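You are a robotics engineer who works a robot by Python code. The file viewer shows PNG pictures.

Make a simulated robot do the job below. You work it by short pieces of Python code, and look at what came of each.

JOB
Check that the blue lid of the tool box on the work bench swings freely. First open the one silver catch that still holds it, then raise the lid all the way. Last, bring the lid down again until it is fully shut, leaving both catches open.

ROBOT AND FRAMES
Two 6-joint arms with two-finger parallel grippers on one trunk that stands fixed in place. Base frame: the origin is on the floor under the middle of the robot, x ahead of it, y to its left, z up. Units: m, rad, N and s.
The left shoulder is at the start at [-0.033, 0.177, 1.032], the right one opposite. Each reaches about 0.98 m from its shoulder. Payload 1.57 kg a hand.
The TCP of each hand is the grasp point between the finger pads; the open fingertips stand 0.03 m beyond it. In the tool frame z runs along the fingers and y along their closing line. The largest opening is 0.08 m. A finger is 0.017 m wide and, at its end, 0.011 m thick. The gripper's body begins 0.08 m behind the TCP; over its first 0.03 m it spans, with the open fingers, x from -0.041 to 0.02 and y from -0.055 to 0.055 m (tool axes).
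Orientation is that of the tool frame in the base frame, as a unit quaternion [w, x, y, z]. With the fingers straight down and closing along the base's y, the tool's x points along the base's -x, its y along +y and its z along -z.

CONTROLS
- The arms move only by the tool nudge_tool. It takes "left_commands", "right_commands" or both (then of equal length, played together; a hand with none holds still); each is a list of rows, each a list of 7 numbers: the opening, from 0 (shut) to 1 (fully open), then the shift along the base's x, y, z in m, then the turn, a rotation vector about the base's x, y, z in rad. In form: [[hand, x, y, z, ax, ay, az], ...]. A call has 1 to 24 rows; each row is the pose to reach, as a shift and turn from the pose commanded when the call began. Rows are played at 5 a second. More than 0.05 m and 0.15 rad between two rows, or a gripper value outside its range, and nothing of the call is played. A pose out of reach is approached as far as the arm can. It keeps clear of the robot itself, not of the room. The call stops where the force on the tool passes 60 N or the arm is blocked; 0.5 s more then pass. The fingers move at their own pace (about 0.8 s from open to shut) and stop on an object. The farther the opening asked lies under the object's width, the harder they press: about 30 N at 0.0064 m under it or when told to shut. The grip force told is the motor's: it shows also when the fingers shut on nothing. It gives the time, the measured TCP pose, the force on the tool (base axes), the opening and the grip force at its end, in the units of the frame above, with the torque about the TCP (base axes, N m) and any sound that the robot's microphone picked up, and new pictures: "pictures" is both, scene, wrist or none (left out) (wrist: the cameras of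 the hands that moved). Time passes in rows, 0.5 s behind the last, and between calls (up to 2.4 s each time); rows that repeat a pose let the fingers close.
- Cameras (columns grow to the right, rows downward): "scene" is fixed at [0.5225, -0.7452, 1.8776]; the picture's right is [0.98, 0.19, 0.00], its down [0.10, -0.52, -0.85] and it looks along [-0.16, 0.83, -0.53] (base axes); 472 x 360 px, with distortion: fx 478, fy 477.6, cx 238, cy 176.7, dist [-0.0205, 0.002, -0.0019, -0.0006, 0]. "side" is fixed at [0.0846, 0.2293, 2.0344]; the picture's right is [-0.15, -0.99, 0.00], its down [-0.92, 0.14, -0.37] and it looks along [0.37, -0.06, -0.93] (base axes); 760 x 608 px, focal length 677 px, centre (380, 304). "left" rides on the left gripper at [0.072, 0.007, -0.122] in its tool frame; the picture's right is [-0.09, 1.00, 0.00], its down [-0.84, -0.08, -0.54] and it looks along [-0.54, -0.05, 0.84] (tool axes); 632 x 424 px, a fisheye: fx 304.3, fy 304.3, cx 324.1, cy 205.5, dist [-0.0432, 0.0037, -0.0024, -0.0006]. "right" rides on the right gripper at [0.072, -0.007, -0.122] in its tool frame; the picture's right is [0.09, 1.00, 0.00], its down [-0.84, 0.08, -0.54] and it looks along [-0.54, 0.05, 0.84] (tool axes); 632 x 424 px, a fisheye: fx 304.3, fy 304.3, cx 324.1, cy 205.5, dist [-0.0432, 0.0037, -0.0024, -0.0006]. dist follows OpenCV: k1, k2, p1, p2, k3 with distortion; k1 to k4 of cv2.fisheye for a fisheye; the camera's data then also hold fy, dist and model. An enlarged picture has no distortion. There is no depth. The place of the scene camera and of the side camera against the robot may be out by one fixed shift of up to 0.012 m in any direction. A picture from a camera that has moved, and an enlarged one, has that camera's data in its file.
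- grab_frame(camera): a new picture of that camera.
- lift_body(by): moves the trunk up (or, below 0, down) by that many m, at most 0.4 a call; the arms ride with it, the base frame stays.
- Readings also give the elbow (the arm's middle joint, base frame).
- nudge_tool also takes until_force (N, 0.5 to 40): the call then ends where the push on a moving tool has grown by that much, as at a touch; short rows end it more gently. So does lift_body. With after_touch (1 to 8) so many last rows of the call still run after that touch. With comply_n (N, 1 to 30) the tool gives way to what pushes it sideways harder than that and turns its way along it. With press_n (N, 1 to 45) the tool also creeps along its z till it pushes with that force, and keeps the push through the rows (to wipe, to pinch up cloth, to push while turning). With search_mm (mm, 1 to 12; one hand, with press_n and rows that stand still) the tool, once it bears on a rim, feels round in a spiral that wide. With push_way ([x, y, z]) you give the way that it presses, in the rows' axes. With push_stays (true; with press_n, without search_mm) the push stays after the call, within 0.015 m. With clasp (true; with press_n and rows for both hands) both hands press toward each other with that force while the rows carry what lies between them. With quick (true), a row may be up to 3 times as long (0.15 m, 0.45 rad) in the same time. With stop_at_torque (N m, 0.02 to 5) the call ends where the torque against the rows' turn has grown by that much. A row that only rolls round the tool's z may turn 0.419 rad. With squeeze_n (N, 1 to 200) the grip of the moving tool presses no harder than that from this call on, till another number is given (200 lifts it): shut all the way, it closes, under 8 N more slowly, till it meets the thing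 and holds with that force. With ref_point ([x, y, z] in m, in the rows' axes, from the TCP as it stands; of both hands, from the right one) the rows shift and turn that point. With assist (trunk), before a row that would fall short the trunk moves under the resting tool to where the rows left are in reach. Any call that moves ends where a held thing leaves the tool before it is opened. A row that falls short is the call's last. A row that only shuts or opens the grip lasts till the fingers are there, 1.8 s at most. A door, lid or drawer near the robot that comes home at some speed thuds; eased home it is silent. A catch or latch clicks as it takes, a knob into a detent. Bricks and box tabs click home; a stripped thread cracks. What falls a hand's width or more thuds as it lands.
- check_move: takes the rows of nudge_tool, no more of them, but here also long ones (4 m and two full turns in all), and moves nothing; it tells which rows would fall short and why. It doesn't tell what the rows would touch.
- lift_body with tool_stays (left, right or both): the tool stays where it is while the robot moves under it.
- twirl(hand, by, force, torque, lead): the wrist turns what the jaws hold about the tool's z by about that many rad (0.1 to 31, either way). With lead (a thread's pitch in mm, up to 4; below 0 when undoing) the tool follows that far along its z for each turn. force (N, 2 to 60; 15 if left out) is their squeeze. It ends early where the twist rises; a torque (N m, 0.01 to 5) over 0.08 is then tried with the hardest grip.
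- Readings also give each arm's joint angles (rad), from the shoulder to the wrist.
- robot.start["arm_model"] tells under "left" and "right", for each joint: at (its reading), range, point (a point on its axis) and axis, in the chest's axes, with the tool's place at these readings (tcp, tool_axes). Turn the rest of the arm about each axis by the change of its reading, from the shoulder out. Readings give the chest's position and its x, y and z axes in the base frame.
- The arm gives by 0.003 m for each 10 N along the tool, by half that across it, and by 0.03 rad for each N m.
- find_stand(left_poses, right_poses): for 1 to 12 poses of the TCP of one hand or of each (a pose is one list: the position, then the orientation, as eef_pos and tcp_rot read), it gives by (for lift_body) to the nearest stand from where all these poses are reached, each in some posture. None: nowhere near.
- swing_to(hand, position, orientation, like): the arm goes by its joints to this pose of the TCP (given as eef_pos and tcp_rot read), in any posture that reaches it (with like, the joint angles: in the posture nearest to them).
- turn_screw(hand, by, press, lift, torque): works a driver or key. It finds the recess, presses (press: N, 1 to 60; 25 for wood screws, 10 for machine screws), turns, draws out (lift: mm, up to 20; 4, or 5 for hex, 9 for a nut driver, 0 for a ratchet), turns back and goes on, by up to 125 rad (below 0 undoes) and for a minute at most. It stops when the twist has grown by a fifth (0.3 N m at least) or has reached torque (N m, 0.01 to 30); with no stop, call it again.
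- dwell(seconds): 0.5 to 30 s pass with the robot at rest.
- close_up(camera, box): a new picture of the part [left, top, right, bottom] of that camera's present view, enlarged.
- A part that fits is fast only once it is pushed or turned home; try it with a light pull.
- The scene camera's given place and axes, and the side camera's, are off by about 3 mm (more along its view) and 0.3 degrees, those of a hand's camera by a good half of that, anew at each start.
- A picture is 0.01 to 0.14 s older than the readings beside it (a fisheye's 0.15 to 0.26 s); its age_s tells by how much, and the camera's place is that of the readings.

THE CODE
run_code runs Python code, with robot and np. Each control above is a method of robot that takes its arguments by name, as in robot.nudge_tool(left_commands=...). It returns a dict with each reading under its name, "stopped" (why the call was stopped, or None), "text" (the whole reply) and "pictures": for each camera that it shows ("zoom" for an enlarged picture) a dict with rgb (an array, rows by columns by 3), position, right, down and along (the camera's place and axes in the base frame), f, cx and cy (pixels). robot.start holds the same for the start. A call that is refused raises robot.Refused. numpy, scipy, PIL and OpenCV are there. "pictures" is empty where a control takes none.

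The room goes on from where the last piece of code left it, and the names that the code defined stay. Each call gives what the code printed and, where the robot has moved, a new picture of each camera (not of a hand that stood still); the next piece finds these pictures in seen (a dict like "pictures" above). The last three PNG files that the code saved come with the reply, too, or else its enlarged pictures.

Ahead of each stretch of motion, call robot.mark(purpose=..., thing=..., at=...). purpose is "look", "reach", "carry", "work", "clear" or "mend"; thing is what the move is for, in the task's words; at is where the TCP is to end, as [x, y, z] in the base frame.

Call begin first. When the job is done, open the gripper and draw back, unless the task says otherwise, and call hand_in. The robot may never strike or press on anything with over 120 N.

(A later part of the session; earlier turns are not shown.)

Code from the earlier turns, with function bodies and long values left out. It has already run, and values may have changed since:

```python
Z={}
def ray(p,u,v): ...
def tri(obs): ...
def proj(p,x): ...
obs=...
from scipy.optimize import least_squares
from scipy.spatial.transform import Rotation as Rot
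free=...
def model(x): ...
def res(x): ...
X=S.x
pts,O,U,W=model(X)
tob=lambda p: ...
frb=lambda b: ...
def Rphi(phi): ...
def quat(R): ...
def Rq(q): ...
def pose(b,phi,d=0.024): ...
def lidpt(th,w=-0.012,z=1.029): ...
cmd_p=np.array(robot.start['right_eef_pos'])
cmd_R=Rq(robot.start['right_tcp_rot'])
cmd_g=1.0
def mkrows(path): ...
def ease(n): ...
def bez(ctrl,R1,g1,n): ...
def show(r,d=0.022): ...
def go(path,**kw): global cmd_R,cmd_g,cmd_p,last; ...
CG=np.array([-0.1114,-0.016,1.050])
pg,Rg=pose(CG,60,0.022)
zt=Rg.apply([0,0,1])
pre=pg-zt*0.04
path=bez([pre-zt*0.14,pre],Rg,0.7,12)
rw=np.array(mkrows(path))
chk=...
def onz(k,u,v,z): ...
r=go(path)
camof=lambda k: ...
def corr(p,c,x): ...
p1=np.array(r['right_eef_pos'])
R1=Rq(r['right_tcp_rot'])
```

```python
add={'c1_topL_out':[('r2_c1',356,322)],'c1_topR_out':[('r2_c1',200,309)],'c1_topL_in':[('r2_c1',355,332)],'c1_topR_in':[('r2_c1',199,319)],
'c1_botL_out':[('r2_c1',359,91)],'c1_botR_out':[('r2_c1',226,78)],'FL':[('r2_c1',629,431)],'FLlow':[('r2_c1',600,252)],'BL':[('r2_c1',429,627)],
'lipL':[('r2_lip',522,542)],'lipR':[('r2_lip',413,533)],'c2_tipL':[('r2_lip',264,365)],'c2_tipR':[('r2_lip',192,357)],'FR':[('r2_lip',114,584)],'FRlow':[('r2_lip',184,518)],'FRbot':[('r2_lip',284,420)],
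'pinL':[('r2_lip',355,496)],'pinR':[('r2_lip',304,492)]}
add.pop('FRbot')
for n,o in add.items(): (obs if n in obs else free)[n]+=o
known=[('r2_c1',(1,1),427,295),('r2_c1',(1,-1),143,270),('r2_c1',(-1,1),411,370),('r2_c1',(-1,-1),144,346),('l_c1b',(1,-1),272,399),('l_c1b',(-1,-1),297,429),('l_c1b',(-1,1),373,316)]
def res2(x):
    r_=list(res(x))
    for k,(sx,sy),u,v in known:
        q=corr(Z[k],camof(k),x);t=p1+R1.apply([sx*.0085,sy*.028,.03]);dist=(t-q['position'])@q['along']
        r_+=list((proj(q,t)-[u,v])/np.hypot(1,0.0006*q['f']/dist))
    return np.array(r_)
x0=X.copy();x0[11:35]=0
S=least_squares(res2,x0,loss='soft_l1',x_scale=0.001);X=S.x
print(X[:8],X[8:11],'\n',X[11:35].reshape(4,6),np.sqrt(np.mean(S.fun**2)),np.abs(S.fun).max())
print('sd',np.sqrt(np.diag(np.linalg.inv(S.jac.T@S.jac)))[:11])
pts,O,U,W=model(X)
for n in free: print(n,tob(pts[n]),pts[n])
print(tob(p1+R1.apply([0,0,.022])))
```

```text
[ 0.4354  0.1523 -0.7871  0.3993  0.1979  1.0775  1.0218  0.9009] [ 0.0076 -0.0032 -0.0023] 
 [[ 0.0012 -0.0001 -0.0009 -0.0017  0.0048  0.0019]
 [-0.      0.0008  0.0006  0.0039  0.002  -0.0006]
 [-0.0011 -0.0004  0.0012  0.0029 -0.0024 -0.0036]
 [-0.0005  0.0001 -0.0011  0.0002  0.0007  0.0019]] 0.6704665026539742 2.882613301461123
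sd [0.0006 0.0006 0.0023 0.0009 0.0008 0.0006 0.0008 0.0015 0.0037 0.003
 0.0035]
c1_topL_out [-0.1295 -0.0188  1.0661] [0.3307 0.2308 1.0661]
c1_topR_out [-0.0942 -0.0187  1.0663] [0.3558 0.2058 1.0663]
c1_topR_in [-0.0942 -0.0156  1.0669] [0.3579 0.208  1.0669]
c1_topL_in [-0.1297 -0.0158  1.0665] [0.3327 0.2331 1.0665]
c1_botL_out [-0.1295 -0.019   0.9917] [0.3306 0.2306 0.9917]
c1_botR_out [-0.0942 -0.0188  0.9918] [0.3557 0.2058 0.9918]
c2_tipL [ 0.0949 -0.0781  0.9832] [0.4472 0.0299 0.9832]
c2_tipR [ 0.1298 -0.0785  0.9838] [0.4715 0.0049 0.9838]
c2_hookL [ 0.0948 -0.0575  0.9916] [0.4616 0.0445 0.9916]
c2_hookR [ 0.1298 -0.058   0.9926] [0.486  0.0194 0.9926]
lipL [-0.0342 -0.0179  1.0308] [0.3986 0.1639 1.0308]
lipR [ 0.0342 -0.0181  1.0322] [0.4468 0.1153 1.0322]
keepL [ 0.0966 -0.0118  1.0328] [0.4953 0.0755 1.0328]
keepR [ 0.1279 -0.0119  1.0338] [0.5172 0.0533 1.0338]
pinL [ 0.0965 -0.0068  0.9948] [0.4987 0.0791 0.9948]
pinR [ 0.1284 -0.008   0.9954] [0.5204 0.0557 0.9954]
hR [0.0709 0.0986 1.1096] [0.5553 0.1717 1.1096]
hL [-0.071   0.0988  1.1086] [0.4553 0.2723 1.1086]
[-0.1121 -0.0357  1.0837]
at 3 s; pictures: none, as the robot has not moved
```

```python
CG=np.array([-0.1119,-0.016,1.0495])
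pg,Rg=pose(CG,60,0.022)
robot.mark(purpose='reach',thing='shut silver catch',at=list(map(float,pg)))
path=bez([pg],Rg,0.6,4)+[(pg,Rg,0.0)]
r=go(path,squeeze_n=25)
Z['l_c1c']=robot.close_up(camera='left',box=[190,90,280,180])['pictures']['zoom']
Z['sc_t2']=robot.close_up(camera='scene',box=[205,212,265,272])['pictures']['zoom']
```

```text
time_s: 5.1
left_eef_pos: [0.286, 0.3652, 1.3473]
left_tcp_rot: [-0.001, 0.0, 1.0, 0.001]
left_ft_force: [0.9, 0.7, 0.1]
left_ft_torque: [0.02, -0.03, -0.02]
left_gripper_width: 0.0802
left_grasp_force: 0.0
left_joint angles: [0.618, -0.003, 0.0, 0.799, 0.058, 1.491, -0.62]
left_elbow: [0.0002, 0.177, 1.3728]
right_eef_pos: [0.3374, 0.2124, 1.0701]
right_tcp_rot: [0.24, -0.37, 0.892, 0.099]
right_ft_force: [-0.1, 1.7, 0.3]
right_ft_torque: [0.01, -0.03, -0.01]
right_gripper_width: 0.0359
right_grasp_force: 24.5
right_joint angles: [-0.859, 0.019, 0.0, 1.852, -0.12, 0.983, 0.089]
right_elbow: [0.0054, -0.1702, 1.3742]
right joints allow a turn about the tool's z of: [2.793, -2.967]
trunk travel left (down, up): [-0.311, 0.017]
chest position: [-0.0643, 0.0002, 1.035]
chest axes: [[0.9951, 0.0, -0.0984], [0.0, 1.0, -0.0003], [0.0984, 0.0003, 0.9951]]
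pivot(box) [-0.1118 -0.016   1.0511] phi 59.904782833825884 F(box) [-1.2747  1.1292  0.3   ] T(box) [ 0.0283 -0.0141 -0.01  ] err [ 0.0001 -0.0001  0.0015] [ 0.0005 -0.0019  0.0025]
at 5 s; pictures: scene, right, side, 077_zoom.png, 078_zoom.png
```

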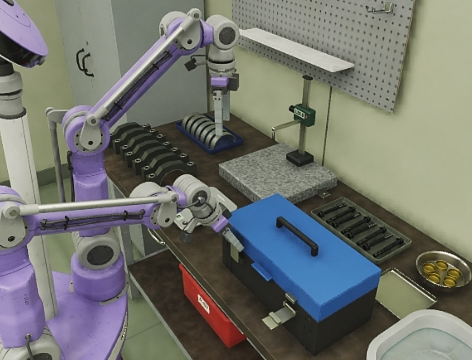

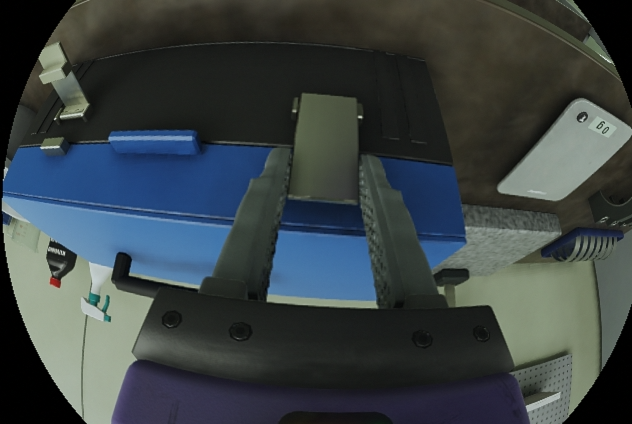

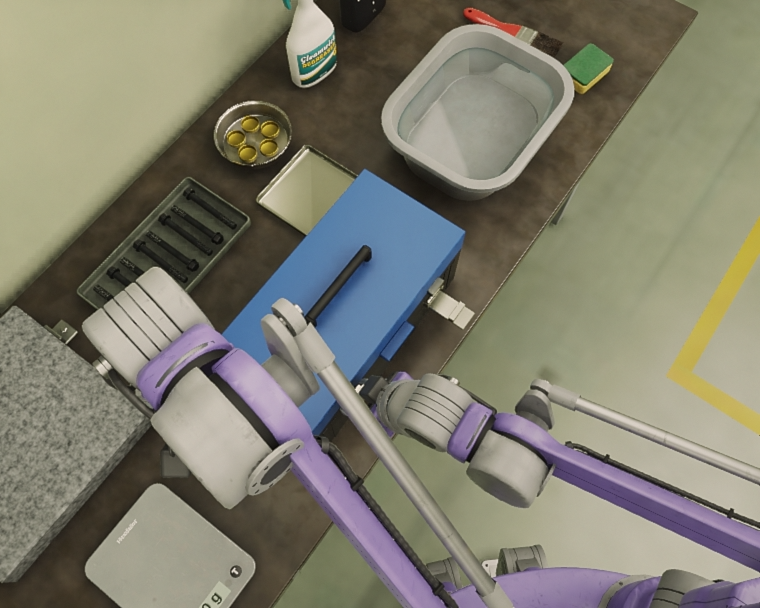

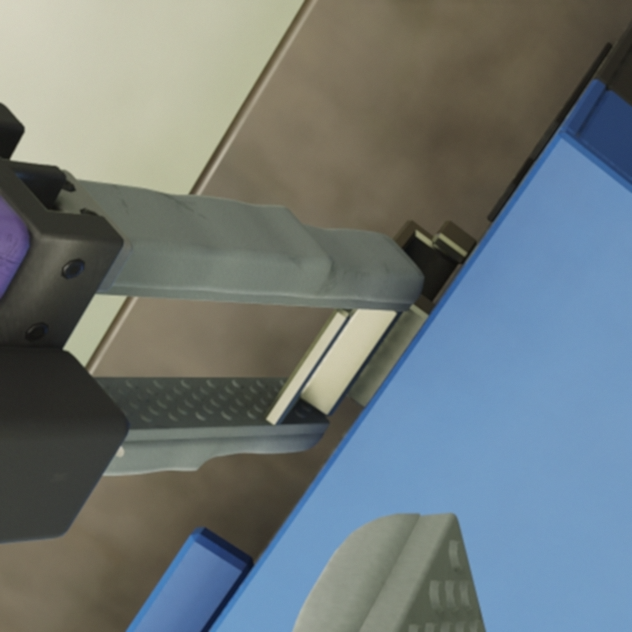

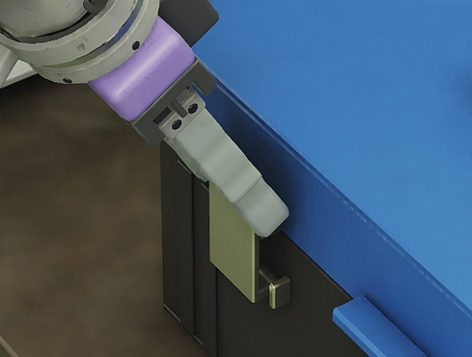

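```python
PIN=np.array([-0.007,0.9945])
def catchpt(al):
    t=np.radians(al);a,b=CG[1]-PIN[0],1.0505-PIN[1]
    return np.array([CG[0],PIN[0]+a*np.cos(t)-b*np.sin(t),PIN[1]+a*np.sin(t)+b*np.cos(t)])
n=16
path=[pose(catchpt(90*s),60-45*s,.022)+(0.0,) for s in np.arange(1,n+1)/n]
print(robot.check_move(right_commands=mkrows(path))['text'])
robot.mark(purpose='work',thing='shut silver catch',at=list(map(float,path[-1][0])))
r=go(path,until_force=20)
Z['l_c1d']=robot.close_up(camera='left',box=[160,70,300,200])['pictures']['zoom']
Z['sc_t3']=robot.close_up(camera='scene',box=[185,205,285,295])['pictures']['zoom']
```

```text
every row is in reach
time_s: 9.8
left_eef_pos: [0.286, 0.3643, 1.3476]
left_tcp_rot: [-0.001, 0.0, 1.0, 0.001]
left_ft_force: [0.4, -0.6, 0.1]
left_ft_torque: [0.03, -0.02, 0.01]
left_gripper_width: 0.0802
left_grasp_force: 0.0
left_joint angles: [0.618, -0.003, 0.0, 0.798, 0.058, 1.491, -0.62]
left_elbow: [0.0002, 0.177, 1.3728]
right_eef_pos: [0.2952, 0.172, 0.9924]
right_tcp_rot: [0.568, -0.303, 0.728, 0.235]
right_ft_force: [-0.1, -1.7, 2.9]
right_ft_torque: [0.25, -0.16, -0.1]
right_gripper_width: 0.0359
right_grasp_force: 24.1
right_joint angles: [-0.843, 0.218, 0.0, 2.85, -0.379, 0.19, 0.312]
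right_elbow: [0.0481, -0.1209, 1.3603]
right joints allow a turn about the tool's z of: [2.618, -3.316]
trunk travel left (down, up): [-0.311, 0.017]
chest position: [-0.0644, -0.0004, 1.035]
chest axes: [[0.9952, 0.0, -0.0984], [0.0, 1.0, 0.0003], [0.0984, -0.0003, 0.9952]]
pivot(box) [-0.113  -0.0641  0.987 ] phi 14.124597541795561 F(box) [ 1.1336 -1.2708  2.9   ] T(box) [ 0.2898  0.0641 -0.1   ] err [-0.0016 -0.0001  0.0012] [ 0.0094 -0.0123  0.0035]
at 10 s; pictures: scene, right, side, 082_zoom.png, 083_zoom.png
```

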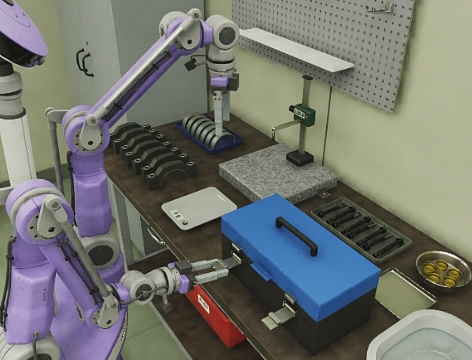

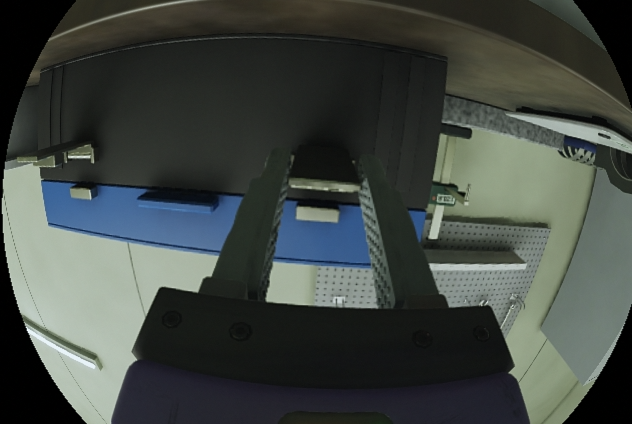

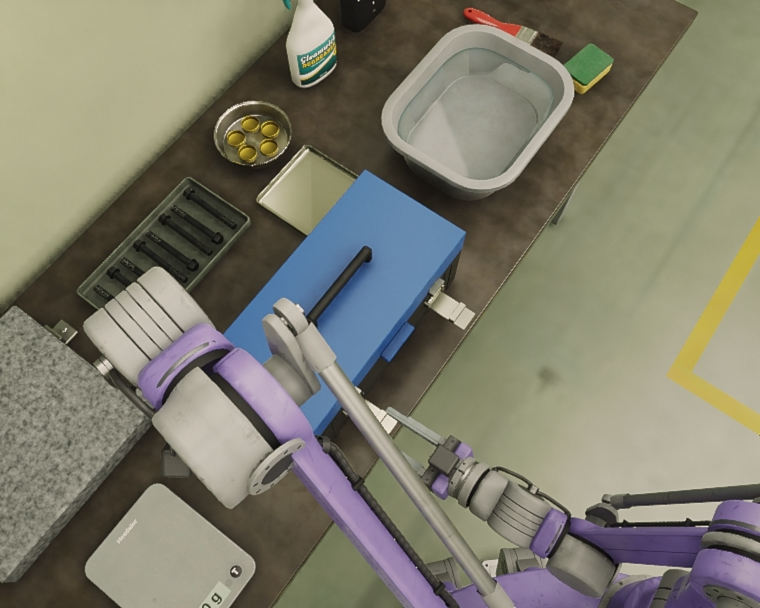

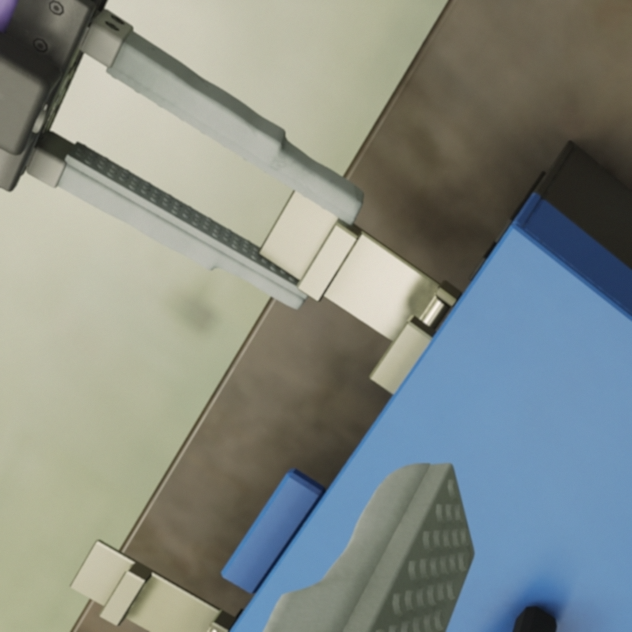

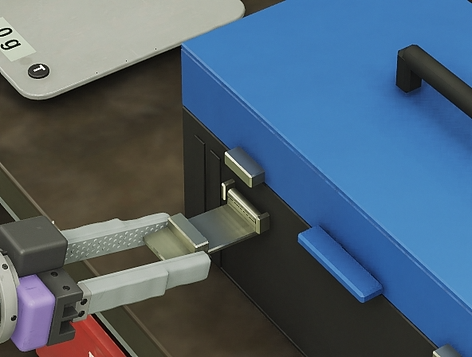

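```python
pl,Rl=pose([0,-0.047,1.030],20,.022)
up=cmd_p+np.array([0,0,0.045])
g_keep=cmd_g;cmd_g=0.68
path=[(cmd_p,cmd_R,0.68)]+bez([up,up+U*0.01,pl-W*0.015,pl],Rl,1.0,9)
cmd_g=g_keep
for p,R,g in path: print(tob(p+R.apply([0,0,.022])),round(g,2))
ck=robot.check_move(right_commands=mkrows(path))['text'];print(ck)
if ck.startswith('every'):
    robot.mark(purpose='reach',thing='lip of the blue lid',at=list(map(float,pose([0,-0.014,1.027],20,.022)[0])))
    r=go(path)
    Z['r3_lip']=robot.close_up(camera='right',box=[220,90,430,260])['pictures']['zoom']
    Z['l_box2']=robot.close_up(camera='left',box=[140,70,400,310])['pictures']['zoom']
    Z['sd_box2']=robot.close_up(camera='side',box=[210,160,500,450])['pictures']['zoom']
```

```text
[-0.1119 -0.063   0.9855] 0.68
[-0.1118 -0.063   0.9906] 0.69
[-0.1106 -0.063   1.0029] 0.72
[-0.1041 -0.063   1.0159] 0.76
[-0.0866 -0.0625  1.0247] 0.81
[-0.0577 -0.0608  1.0287] 0.87
[-0.0272 -0.0575  1.0299] 0.92
[-0.0072 -0.0529  1.0301] 0.96
[-0.0005 -0.0487  1.03  ] 0.99
[ 0.    -0.047  1.03 ] 1.0
every row is in reach
time_s: 12.6
left_eef_pos: [0.286, 0.3646, 1.3475]
left_tcp_rot: [-0.001, 0.0, 1.0, 0.001]
left_ft_force: [-0.4, -1.0, 0.7]
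left_ft_torque: [-0.01, -0.02, 0.01]
left_gripper_width: 0.0802
left_grasp_force: 0.0
left_joint angles: [0.618, -0.003, 0.0, 0.799, 0.058, 1.491, -0.62]
left_elbow: [0.0002, 0.177, 1.3728]
right_eef_pos: [0.3886, 0.1046, 1.0363]
right_tcp_rot: [0.532, -0.313, 0.755, 0.223]
right_ft_force: [-0.4, -0.3, -0.5]
right_ft_torque: [0.03, 0.01, 0.0]
right_gripper_width: 0.0799
right_grasp_force: 0.1
right_joint angles: [-0.466, -0.035, 0.0, 2.419, 0.815, 0.401, -0.925]
right_elbow: [-0.01, -0.1813, 1.3753]
right joints allow a turn about the tool's z of: [3.84, -2.094]
trunk travel left (down, up): [-0.311, 0.017]
chest position: [-0.0643, -0.0001, 1.035]
chest axes: [[0.9951, 0.0, -0.0984], [0.0, 1.0, 0.0], [0.0984, 0.0, 0.9951]]
pivot(box) [ 0.0006 -0.0461  1.0289] phi 19.571976181549008 F(box) [-0.0699 -0.4951 -0.5   ] T(box) [0.0141 0.0283 0.    ] err [ 0.0011  0.0001 -0.0012] [ 0.0079 -0.0027  0.0049]
at 13 s; pictures: scene, right, side, 087_zoom.png, 088_zoom.png, 089_zoom.png
```

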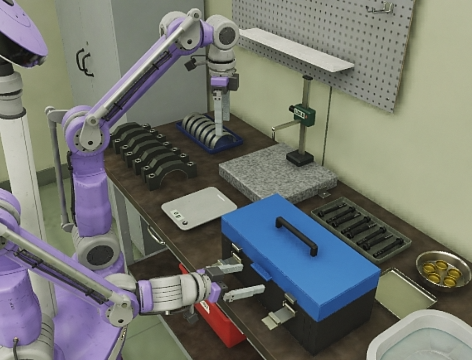

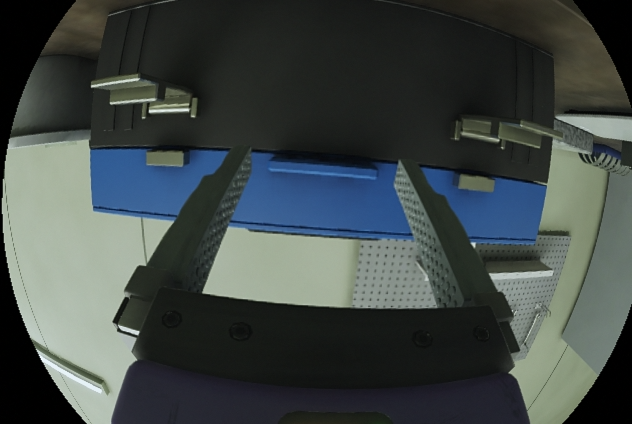

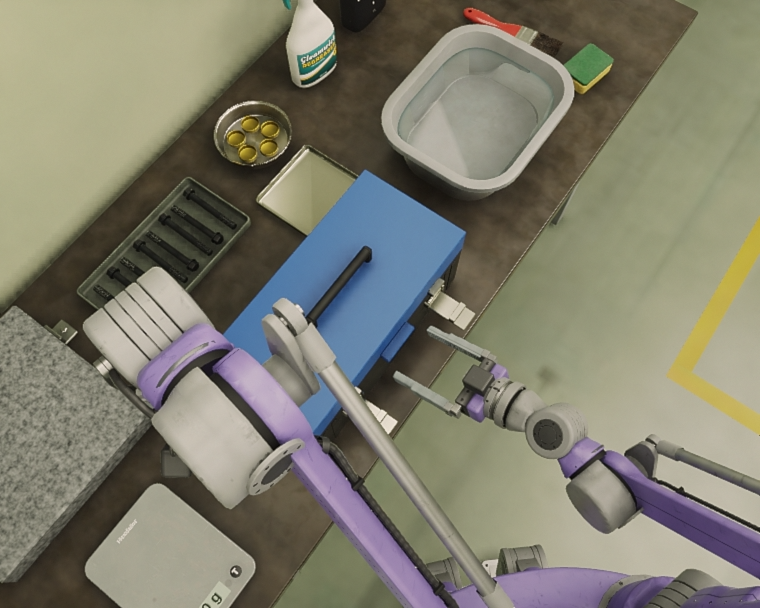

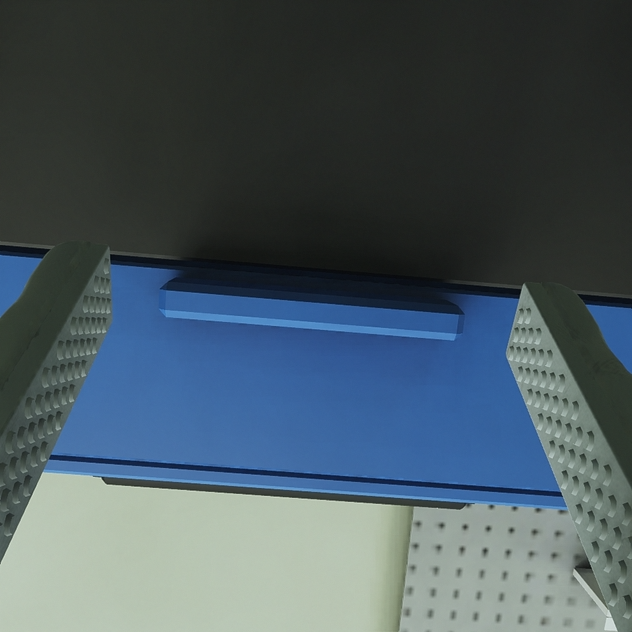

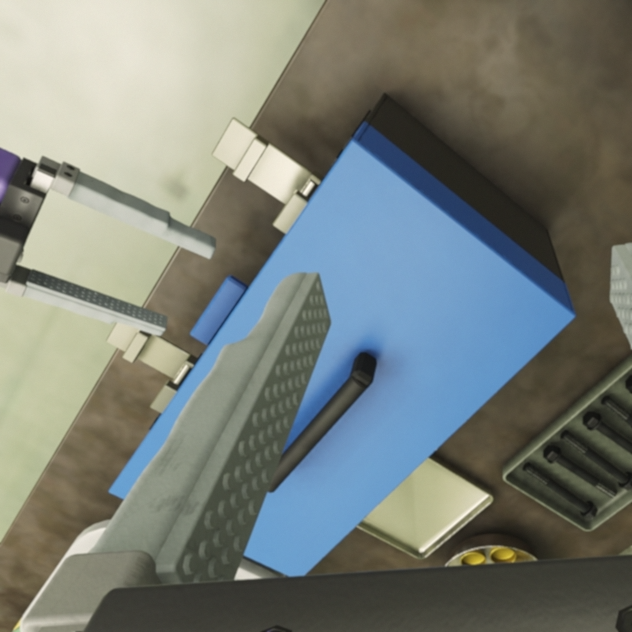

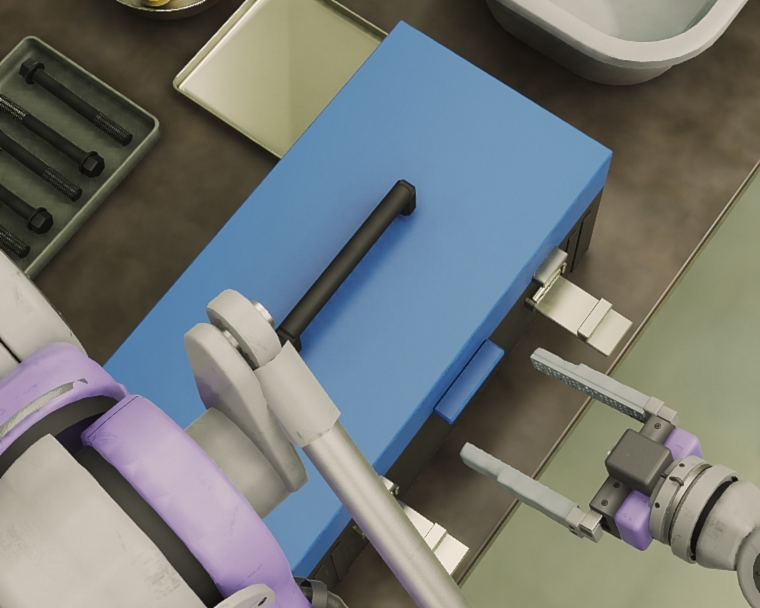

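```python
import cv2
camof=lambda k:{'sc':0,'sd':1,'r':2,'l':3}[k.split('_')[0].rstrip('0123456789')]
def shift(k0,k1,u,v,h=14):
    a=cv2.cvtColor(Z[k0]['rgb'].astype(np.uint8),cv2.COLOR_RGB2GRAY);b=cv2.cvtColor(Z[k1]['rgb'].astype(np.uint8),cv2.COLOR_RGB2GRAY)
    p,st,e=cv2.calcOpticalFlowPyrLK(a,b,np.float32([[[u,v]]]),None,winSize=(2*h+1,2*h+1),maxLevel=1);return p[0,0]
for k0,k1,u,v,z in [('l_box','l_box2',357,144,1.0775),('l_box','l_box2',577,317,1.0775),('l_box','l_box2',110,491,1.0775),('l_box','l_box2',232,280,1.03),('sd_box','sd_box2',611,150,1.0775),('sd_box','sd_box2',401,19,1.0775),('sd_box','sd_box2',450,418,1.03),('sd_box','sd_box2',404,184,1.11)]:
    q=shift(k0,k1,u,v);A=tob(onz(k0,u,v,z));B=tob(onz(k1,q[0],q[1],z));print(k0,A,B-A)
def onw(k,u,v,w):
    o,d=ray(corr(Z[k],camof(k),X),u,v);return o+d*(w-(o-O)@W)/(d@W)
for u,v in[(166,290),(166,310),(165,317),(160,289),(457,314),(457,334),(456,340),(464,314)]: print(u,v,tob(onw('r3_lip',u,v,-0.021)))
print('seam',tob(onw('r3_lip',316,268,-0.002)),tob(onw('r3_lip',130,266,-0.002)),tob(onw('r3_lip',130,256,-0.002)))
Z['sc_lip']=robot.close_up(camera='scene',box=[225,250,295,305])['pictures']['zoom']
Z['r3_lip2']=robot.close_up(camera='right',box=[250,135,400,200])['pictures']['zoom']
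```

```text
l_box [-0.199   0.0009  1.0775] [-0.0009 -0.0023  0.    ]
l_box [-0.2005  0.1977  1.0775] [-0.0011 -0.0017  0.    ]
l_box [ 0.1988 -0.0007  1.0775] [ 0.0001 -0.0012  0.    ]
l_box [-0.0326 -0.0168  1.03  ] [-0.0007 -0.0017  0.    ]
sd_box [0.1998 0.0003 1.0775] [-0.0004 -0.0014  0.    ]
sd_box [0.1993 0.1985 1.0775] [-0.0007 -0.0012  0.    ]
sd_box [-0.032  -0.0176  1.03  ] [-0.0004 -0.0016  0.    ]
sd_box [0.0709 0.0995 1.11  ] [-0.0006 -0.0015  0.    ]
166 290 [ 0.034  -0.021   1.0266]
166 310 [ 0.0338 -0.021   1.031 ]
165 317 [ 0.034  -0.021   1.0326]
160 289 [ 0.0353 -0.021   1.0265]
457 314 [-0.0309 -0.021   1.0265]
457 334 [-0.0315 -0.021   1.0309]
456 340 [-0.0314 -0.021   1.0323]
464 314 [-0.0325 -0.021   1.0263]
seam [ 0.0007 -0.002   1.02  ] [ 0.0455 -0.002   1.0234] [ 0.0456 -0.002   1.021 ]
at 13 s; pictures: 091_zoom.png, 092_zoom.png
```

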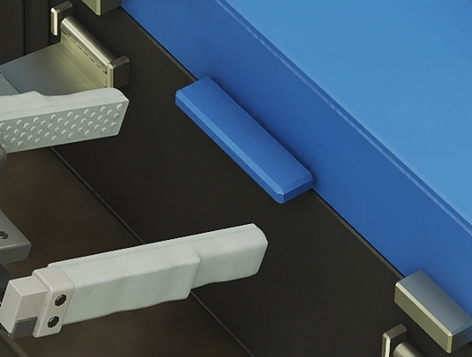

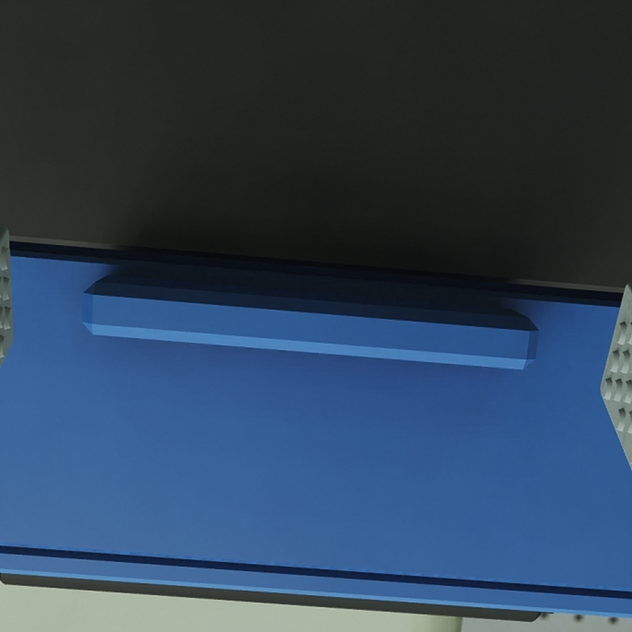

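```python
O0,U0,W0=O.copy(),U.copy(),W.copy()
O=O-0.0006*U-0.0016*W;Rz=Rot.from_rotvec([0,0,0.002]);U=Rz.apply(U);W=Rz.apply(W)
PV=np.array([0.001,0,0.023])
def pose2(b,phi):
    R=Rphi(phi);return frb(b)-R.apply(PV),R
LG=np.array([0.0006,-0.0125,1.0288])
pg,Rg=pose2(LG,20)
robot.mark(purpose='reach',thing='lip of the blue lid',at=list(map(float,pg)))
r=go(bez([pg],Rg,1.0,4)+[(pg,Rg,0.0)],squeeze_n=20)
Z['l_g']=robot.close_up(camera='left',box=[170,145,240,215])['pictures']['zoom']
Z['sc_g']=robot.close_up(camera='scene',box=[225,250,295,305])['pictures']['zoom']
Z['r4_g']=robot.close_up(camera='right',box=[220,90,430,260])['pictures']['zoom']
```

```text
time_s: 14.4
left_eef_pos: [0.2861, 0.3647, 1.3474]
left_tcp_rot: [-0.001, 0.0, 1.0, 0.001]
left_ft_force: [-0.3, 0.1, 0.5]
left_ft_torque: [0.01, 0.0, -0.01]
left_gripper_width: 0.0802
left_grasp_force: 0.0
left_joint angles: [0.618, -0.003, 0.0, 0.799, 0.058, 1.491, -0.62]
left_elbow: [0.0002, 0.177, 1.3728]
right_eef_pos: [0.412, 0.1287, 1.0366]
right_tcp_rot: [0.532, -0.314, 0.755, 0.219]
right_ft_force: [-0.4, -0.2, 1.1]
right_ft_torque: [0.0, -0.03, 0.01]
right_gripper_width: 0.07
right_grasp_force: 17.8
right_joint angles: [-0.503, 0.045, 0.0, 2.403, 0.738, 0.377, -0.852]
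right_elbow: [0.0123, -0.1679, 1.3714]
right joints allow a turn about the tool's z of: [3.84, -2.094]
trunk travel left (down, up): [-0.311, 0.017]
chest position: [-0.0643, -0.0001, 1.035]
chest axes: [[0.9951, 0.0, -0.0985], [0.0, 1.0, 0.0], [0.0985, 0.0, 0.9951]]
pivot(box) [ 0.0007 -0.011   1.0292] phi 19.741012586519695 F(box) [-0.1415 -0.4242  1.1   ] T(box) [ 0.0212 -0.0212  0.01  ] err [ 0.0016  0.0014 -0.001 ] [ 0.0008 -0.0056  0.0002]
at 14 s; pictures: scene, right, side, 094_zoom.png, 095_zoom.png, 096_zoom.png
```

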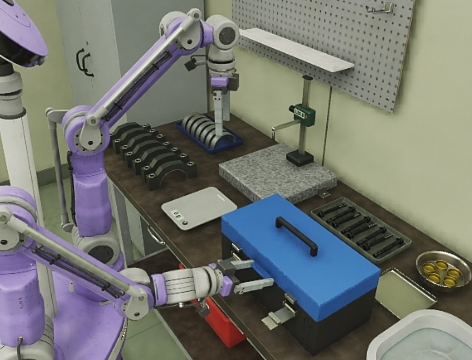

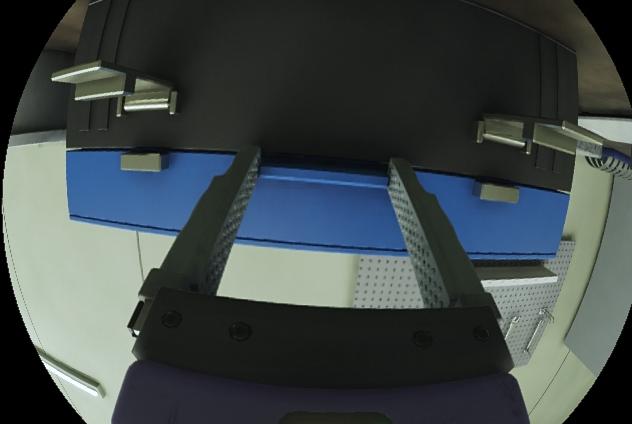

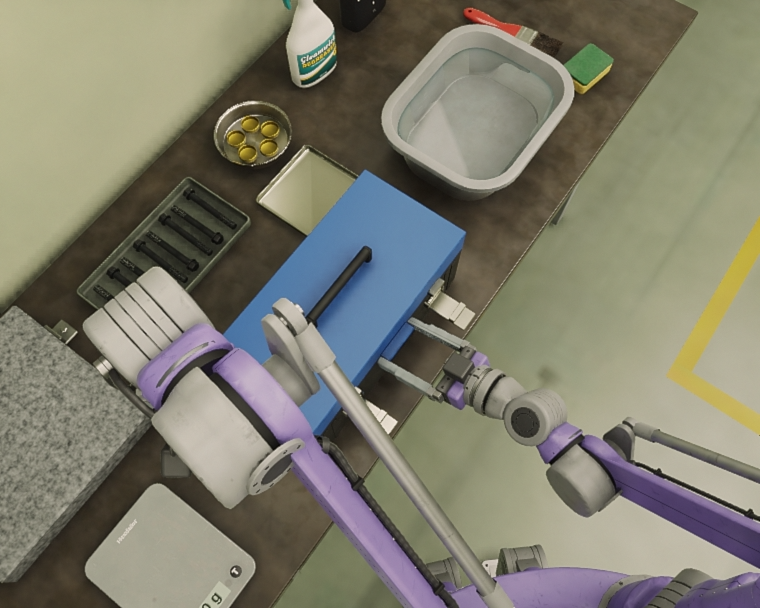

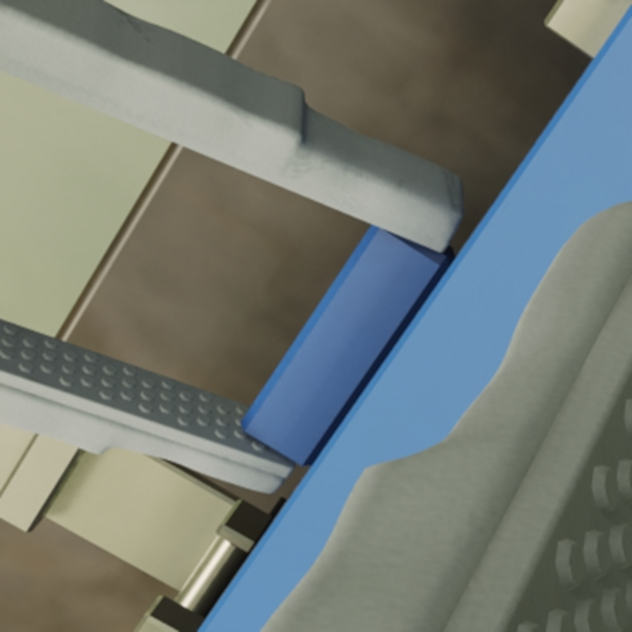

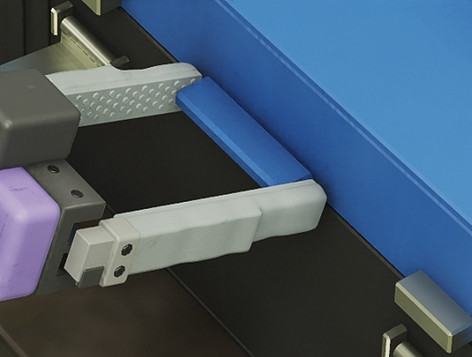

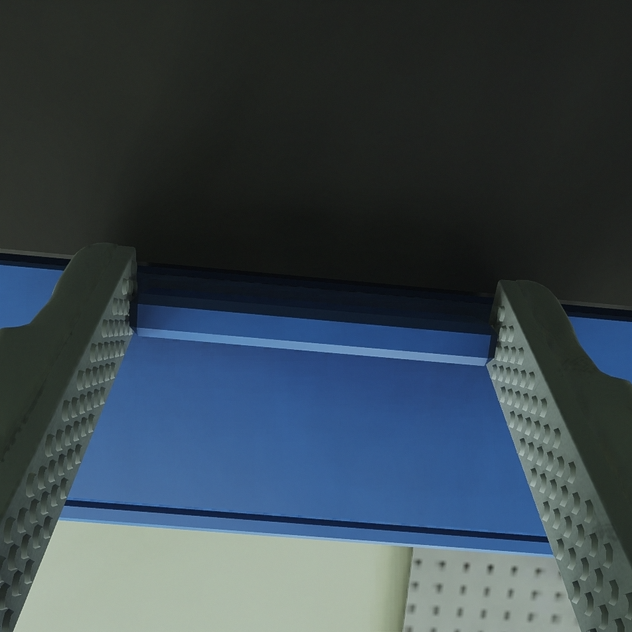

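```python
PV=np.array([0.003,0,0.023])
def piv(r): return tob(np.array(r['right_eef_pos'])+Rq(r['right_tcp_rot']).apply(PV))
LG=piv(r);print(LG);r_grip=r
HW,HZ=0.200,1.0215
def lidpose(th,phi):
    b=lidpt(th,LG[1]-0.0005,LG[2]);b[0]=LG[0];return pose2(b,phi)
phif=lambda th: float(np.interp(th,[0,50,85,105,120],[20,34,34,28,20]))
path=[lidpose(40*s,phif(40*s))+(0.0,) for s in ease(11)]
ck=robot.check_move(right_commands=mkrows(path))['text'];print(ck)
if ck.startswith('every'):
    robot.mark(purpose='work',thing='blue lid',at=list(map(float,path[-1][0])))
    r=go(path)
    Z['l_40']=robot.close_up(camera='left',box=[220,70,420,270])['pictures']['zoom']
    Z['sc_40']=robot.close_up(camera='scene',box=[270,215,410,360])['pictures']['zoom']
    Z['r5_g']=robot.close_up(camera='right',box=[220,90,430,260])['pictures']['zoom']
```

```text
[ 0.0007 -0.011   1.026 ]
every row is in reach
time_s: 16.9
left_eef_pos: [0.2864, 0.3643, 1.3475]
left_tcp_rot: [-0.001, 0.0, 1.0, 0.001]
left_ft_force: [-0.4, 0.1, -0.1]
left_ft_torque: [0.03, 0.0, 0.0]
left_gripper_width: 0.0802
left_grasp_force: 0.0
left_joint angles: [0.618, -0.003, 0.0, 0.799, 0.058, 1.491, -0.62]
left_elbow: [0.0002, 0.177, 1.3728]
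right_eef_pos: [0.4498, 0.1683, 1.1744]
right_tcp_rot: [0.451, -0.335, 0.805, 0.189]
right_ft_force: [-1.3, -1.9, -1.6]
right_ft_torque: [-0.03, 0.18, 0.63]
right_gripper_width: 0.07
right_grasp_force: 18.3
right_joint angles: [-0.578, -0.075, 0.0, 1.735, 0.319, 0.506, -0.442]
right_elbow: [-0.0194, -0.1903, 1.3758]
right joints allow a turn about the tool's z of: [3.316, -2.443]
trunk travel left (down, up): [-0.311, 0.017]
chest position: [-0.0641, -0.0004, 1.0351]
chest axes: [[0.9951, 0.0, -0.0986], [0.0, 1.0, 0.0003], [0.0986, -0.0003, 0.9951]]
heard: click
pivot(box) [-0.0007  0.0418  1.1629] phi 31.429932548932655 F(box) [ 0.4236 -2.2629 -1.6   ] T(box) [-0.1485  0.1061  0.63  ] err [-0.0007  0.0011 -0.001 ] [-0.0013  0.0043  0.0042]
at 17 s; pictures: scene, right, side, 100_zoom.png, 101_zoom.png, 102_zoom.png
```

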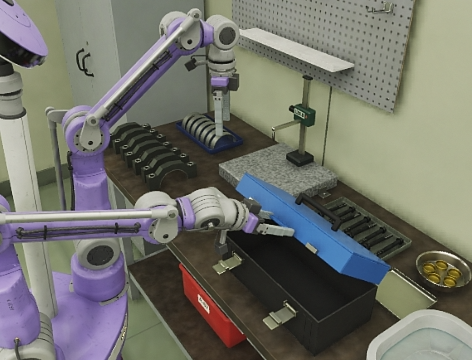

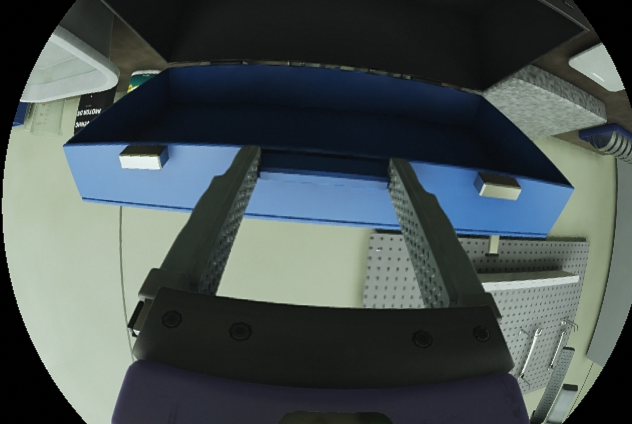

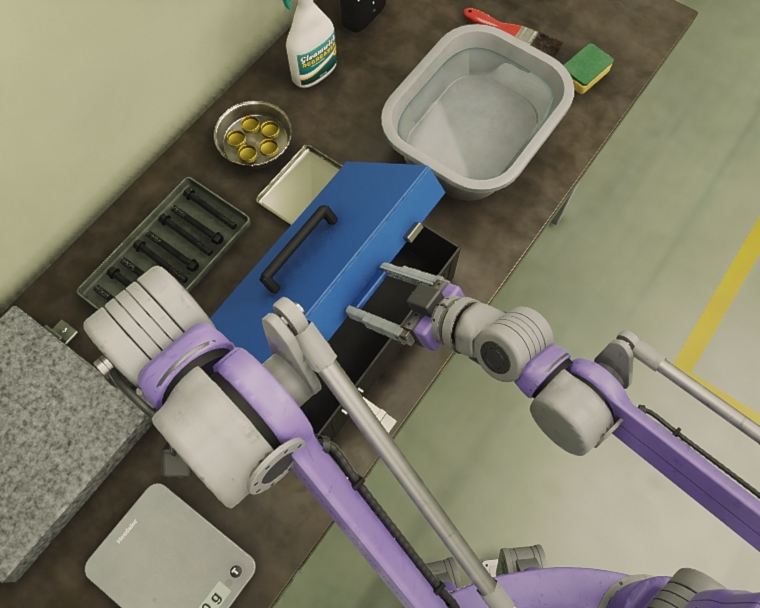

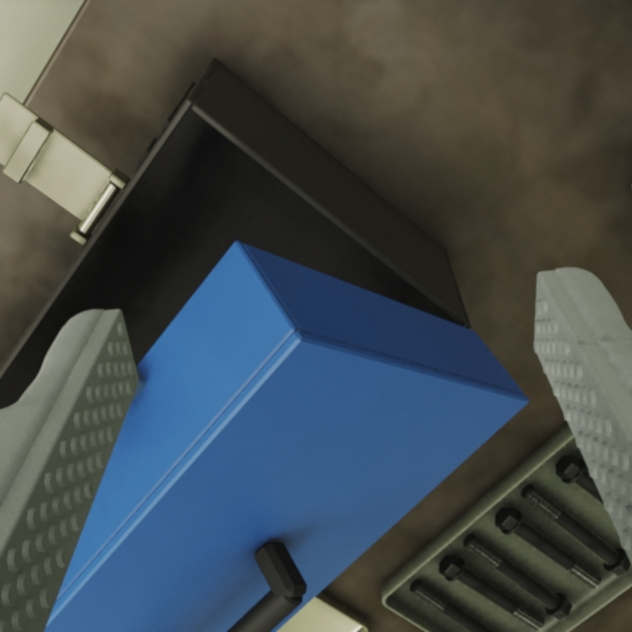

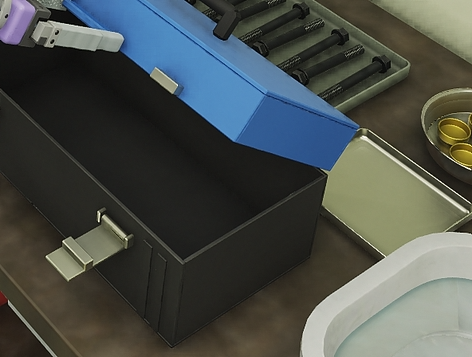

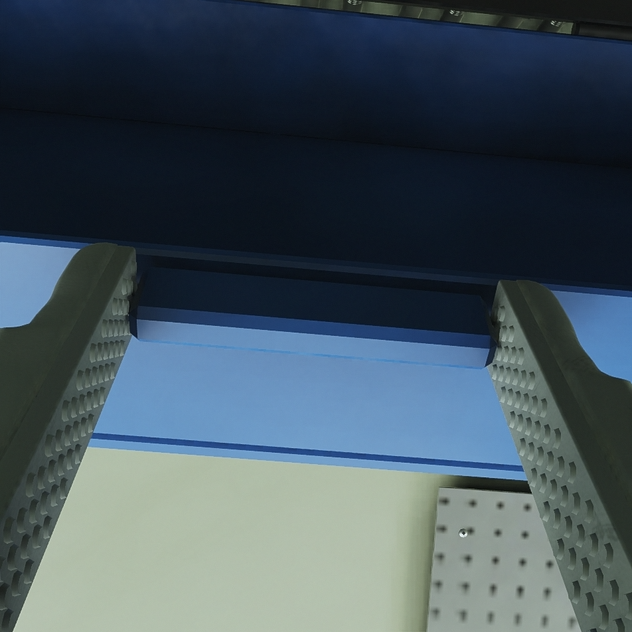

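```python
Z['sd_40']=robot.close_up(camera='side',box=[330,140,490,340])['pictures']['zoom']
Z['r5_h']=robot.close_up(camera='right',box=[140,30,520,130])['pictures']['zoom']
def onu(k,u,v,uu):
    o,d=ray(corr(Z[k],camof(k),X),u,v);return o+d*(uu-(o-O)@U)/(d@U)
Lh=X[3]/2;D=X[4];ZT=X[5];ZL=X[6]
def hinge(A,B):
    A=np.array(A);B=np.array(B);a=A-A.mean(0);b=B-B.mean(0)
    t=np.arctan2((a[:,1]*b[:,0]-a[:,0]*b[:,1]).sum(),(a*b).sum());M=np.array([[np.cos(t),np.sin(t)],[-np.sin(t),np.cos(t)]])
    return np.degrees(t),np.linalg.solve(np.eye(2)-M,B.mean(0)-M@A.mean(0)),np.abs(b-a@M.T).max()
A=[(0,ZL),(0,ZT),(D,ZT),(D,ZL)]
B=[tob(onu('l_40',u,v,-Lh))[1:] for u,v in[(237,240),(302,341),(529,401),(468,328)]];print(B,hinge(A,B))
B=[tob(onu('sc_40',u,v,Lh))[1:] for u,v in[(235,141),(266,93),(360,127),(329,171)]];print(B,hinge(A,B))
print('body',tob(onz('l_40',191,105,ZL)),tob(onz('l_40',470,327,ZL)),tob(onz('sc_40',184,263,ZL)),tob(onz('sc_40',328,175,ZL)))
print(piv(r))
```

```text
[array([0.0445, 1.1524]), array([0.0785, 1.1967]), array([0.2327, 1.0716]), array([0.1936, 1.0319])] (np.float64(39.146906976707406), array([0.2074, 1.0274]), np.float64(0.002850686341678843))
[array([0.0506, 1.1484]), array([0.0823, 1.1888]), array([0.238 , 1.0668]), array([0.2016, 1.0265])] (np.float64(38.616095964882994), array([0.2038, 1.0156]), np.float64(0.0023411367776332986))
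body [-0.1963  0.0032  1.0218] [-0.1983  0.1985  1.0218] [0.2011 0.0037 1.0218] [0.2001 0.2007 1.0218]
[-0.0007  0.0411  1.1598]
at 17 s; pictures: 104_zoom.png, 105_zoom.png
```

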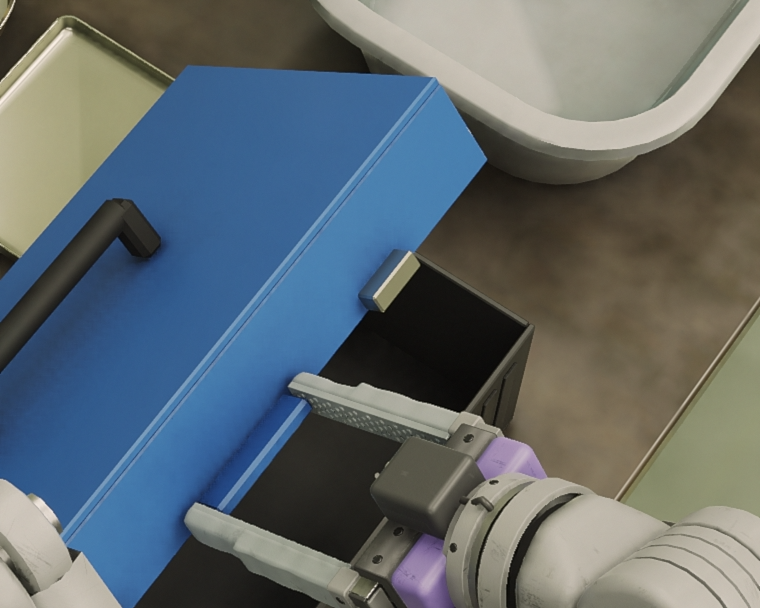

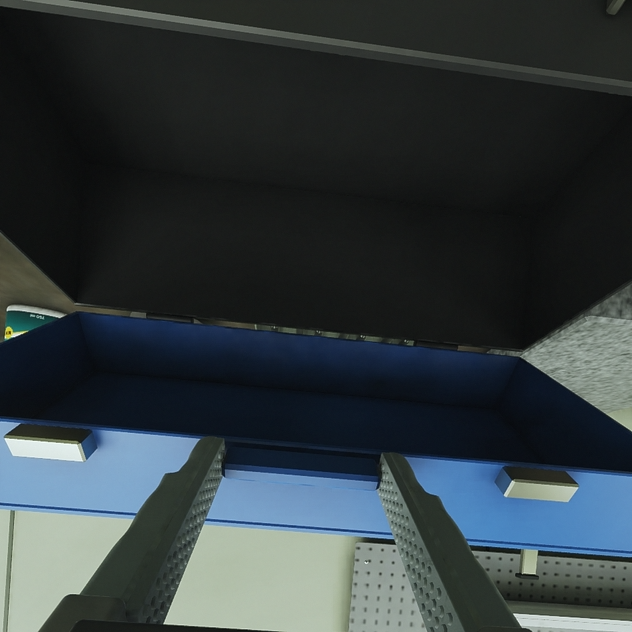

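```python
def bodyshift(tag):
    Z['l_'+tag]=robot.close_up(camera='left',box=[140,70,400,310])['pictures']['zoom']
    Z['sd_'+tag]=robot.close_up(camera='side',box=[210,160,500,450])['pictures']['zoom']
    for k0,k1,u,v,z in [('l_box2','l_'+tag,245,160,.99),('l_box2','l_'+tag,386,96,.901),('sd_box2','sd_'+tag,450,560,.99),('sd_box2','sd_'+tag,600,320,.99),('sd_box2','sd_'+tag,585,252,.901)]:
        q=shift(k0,k1,u,v,10);A=tob(onz(k0,u,v,z));B=tob(onz(k1,q[0],q[1],z));print(k0,A,B-A)
bodyshift('b40')
def fitlid(ob,dw=0,du=0,th0=40):
    def f(x):
        hw,hz,th,u0,yw=x;t=np.radians(th);out=[]
        for k,(pu,pw,pz),u,v in ob:
            a,b=pw-hw,pz-hz;w=hw+a*np.cos(t)+b*np.sin(t)
            P_=frb([pu+u0-yw*w,w+dw+yw*pu,hz-a*np.sin(t)+b*np.cos(t)]);q=corr(Z[k],camof(k),X);d=(P_-q['position'])@q['along']
            out+=list((proj(q,P_)-[u,v])/np.hypot(1,0.0007*q['f']/d))
        return np.array(out+[(u0-du)/0.001])
    s=least_squares(f,[.203,1.0218,th0,0,0],x_scale=[.001,.001,1,.001,.01],loss='soft_l1');print(s.x,np.sqrt(np.diag(np.linalg.inv(s.jac.T@s.jac))),s.fun.round(1));return s.x
ZLl=ZL+0.0007
ob40=[('l_40',(-Lh,0,ZLl),237,240),('l_40',(-Lh,0,ZT),302,341),('l_40',(-Lh,D,ZT),529,401),('l_40',(-Lh,D,ZLl),468,328),
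('sc_40',(Lh,0,ZLl),235,141),('sc_40',(Lh,0,ZT),266,93),('sc_40',(Lh,D,ZT),360,127),('sc_40',(Lh,D,ZLl),329,171),
('sd_40',(Lh,0,ZLl),487,159),('sd_40',(Lh,0,ZT),434,77),('sd_40',(Lh,D,ZT),189,65),('r5_h',(Lh,D,ZLl),75,311),('r5_h',(-Lh,D,ZLl),523,358)]
fitlid(ob40)
```

```text
l_box2 [-0.1068 -0.0578  0.99  ] [-0.1503  0.0017  0.    ]
l_box2 [-0.1981  0.0009  0.901 ] [ 0.0007 -0.0059  0.    ]
sd_box2 [-0.1096 -0.073   0.99  ] [ 0.002   0.0015 -0.    ]
sd_box2 [ 0.1143 -0.0573  0.99  ] [-0.1506  0.0011 -0.    ]
sd_box2 [ 0.1947 -0.0002  0.901 ] [0.0019 0.0031 0.    ]
[ 0.2045  1.0202 38.7254  0.0016  0.0063] [0.0011 0.0011 0.2354 0.0005 0.0017] [-0.   0.6  0.3 -0.5  0.3 -0.6  3.5  1.3 -0.9  0.6  1.  -2.2 -0.5 -0.9
  0.4  0.1  0.4  0.2  1.2 -0.6  0.3 -0.5  0.5 -0.9  1.4 -1.9  1.6]
at 17 s; pictures: 106_zoom.png, 107_zoom.png
```

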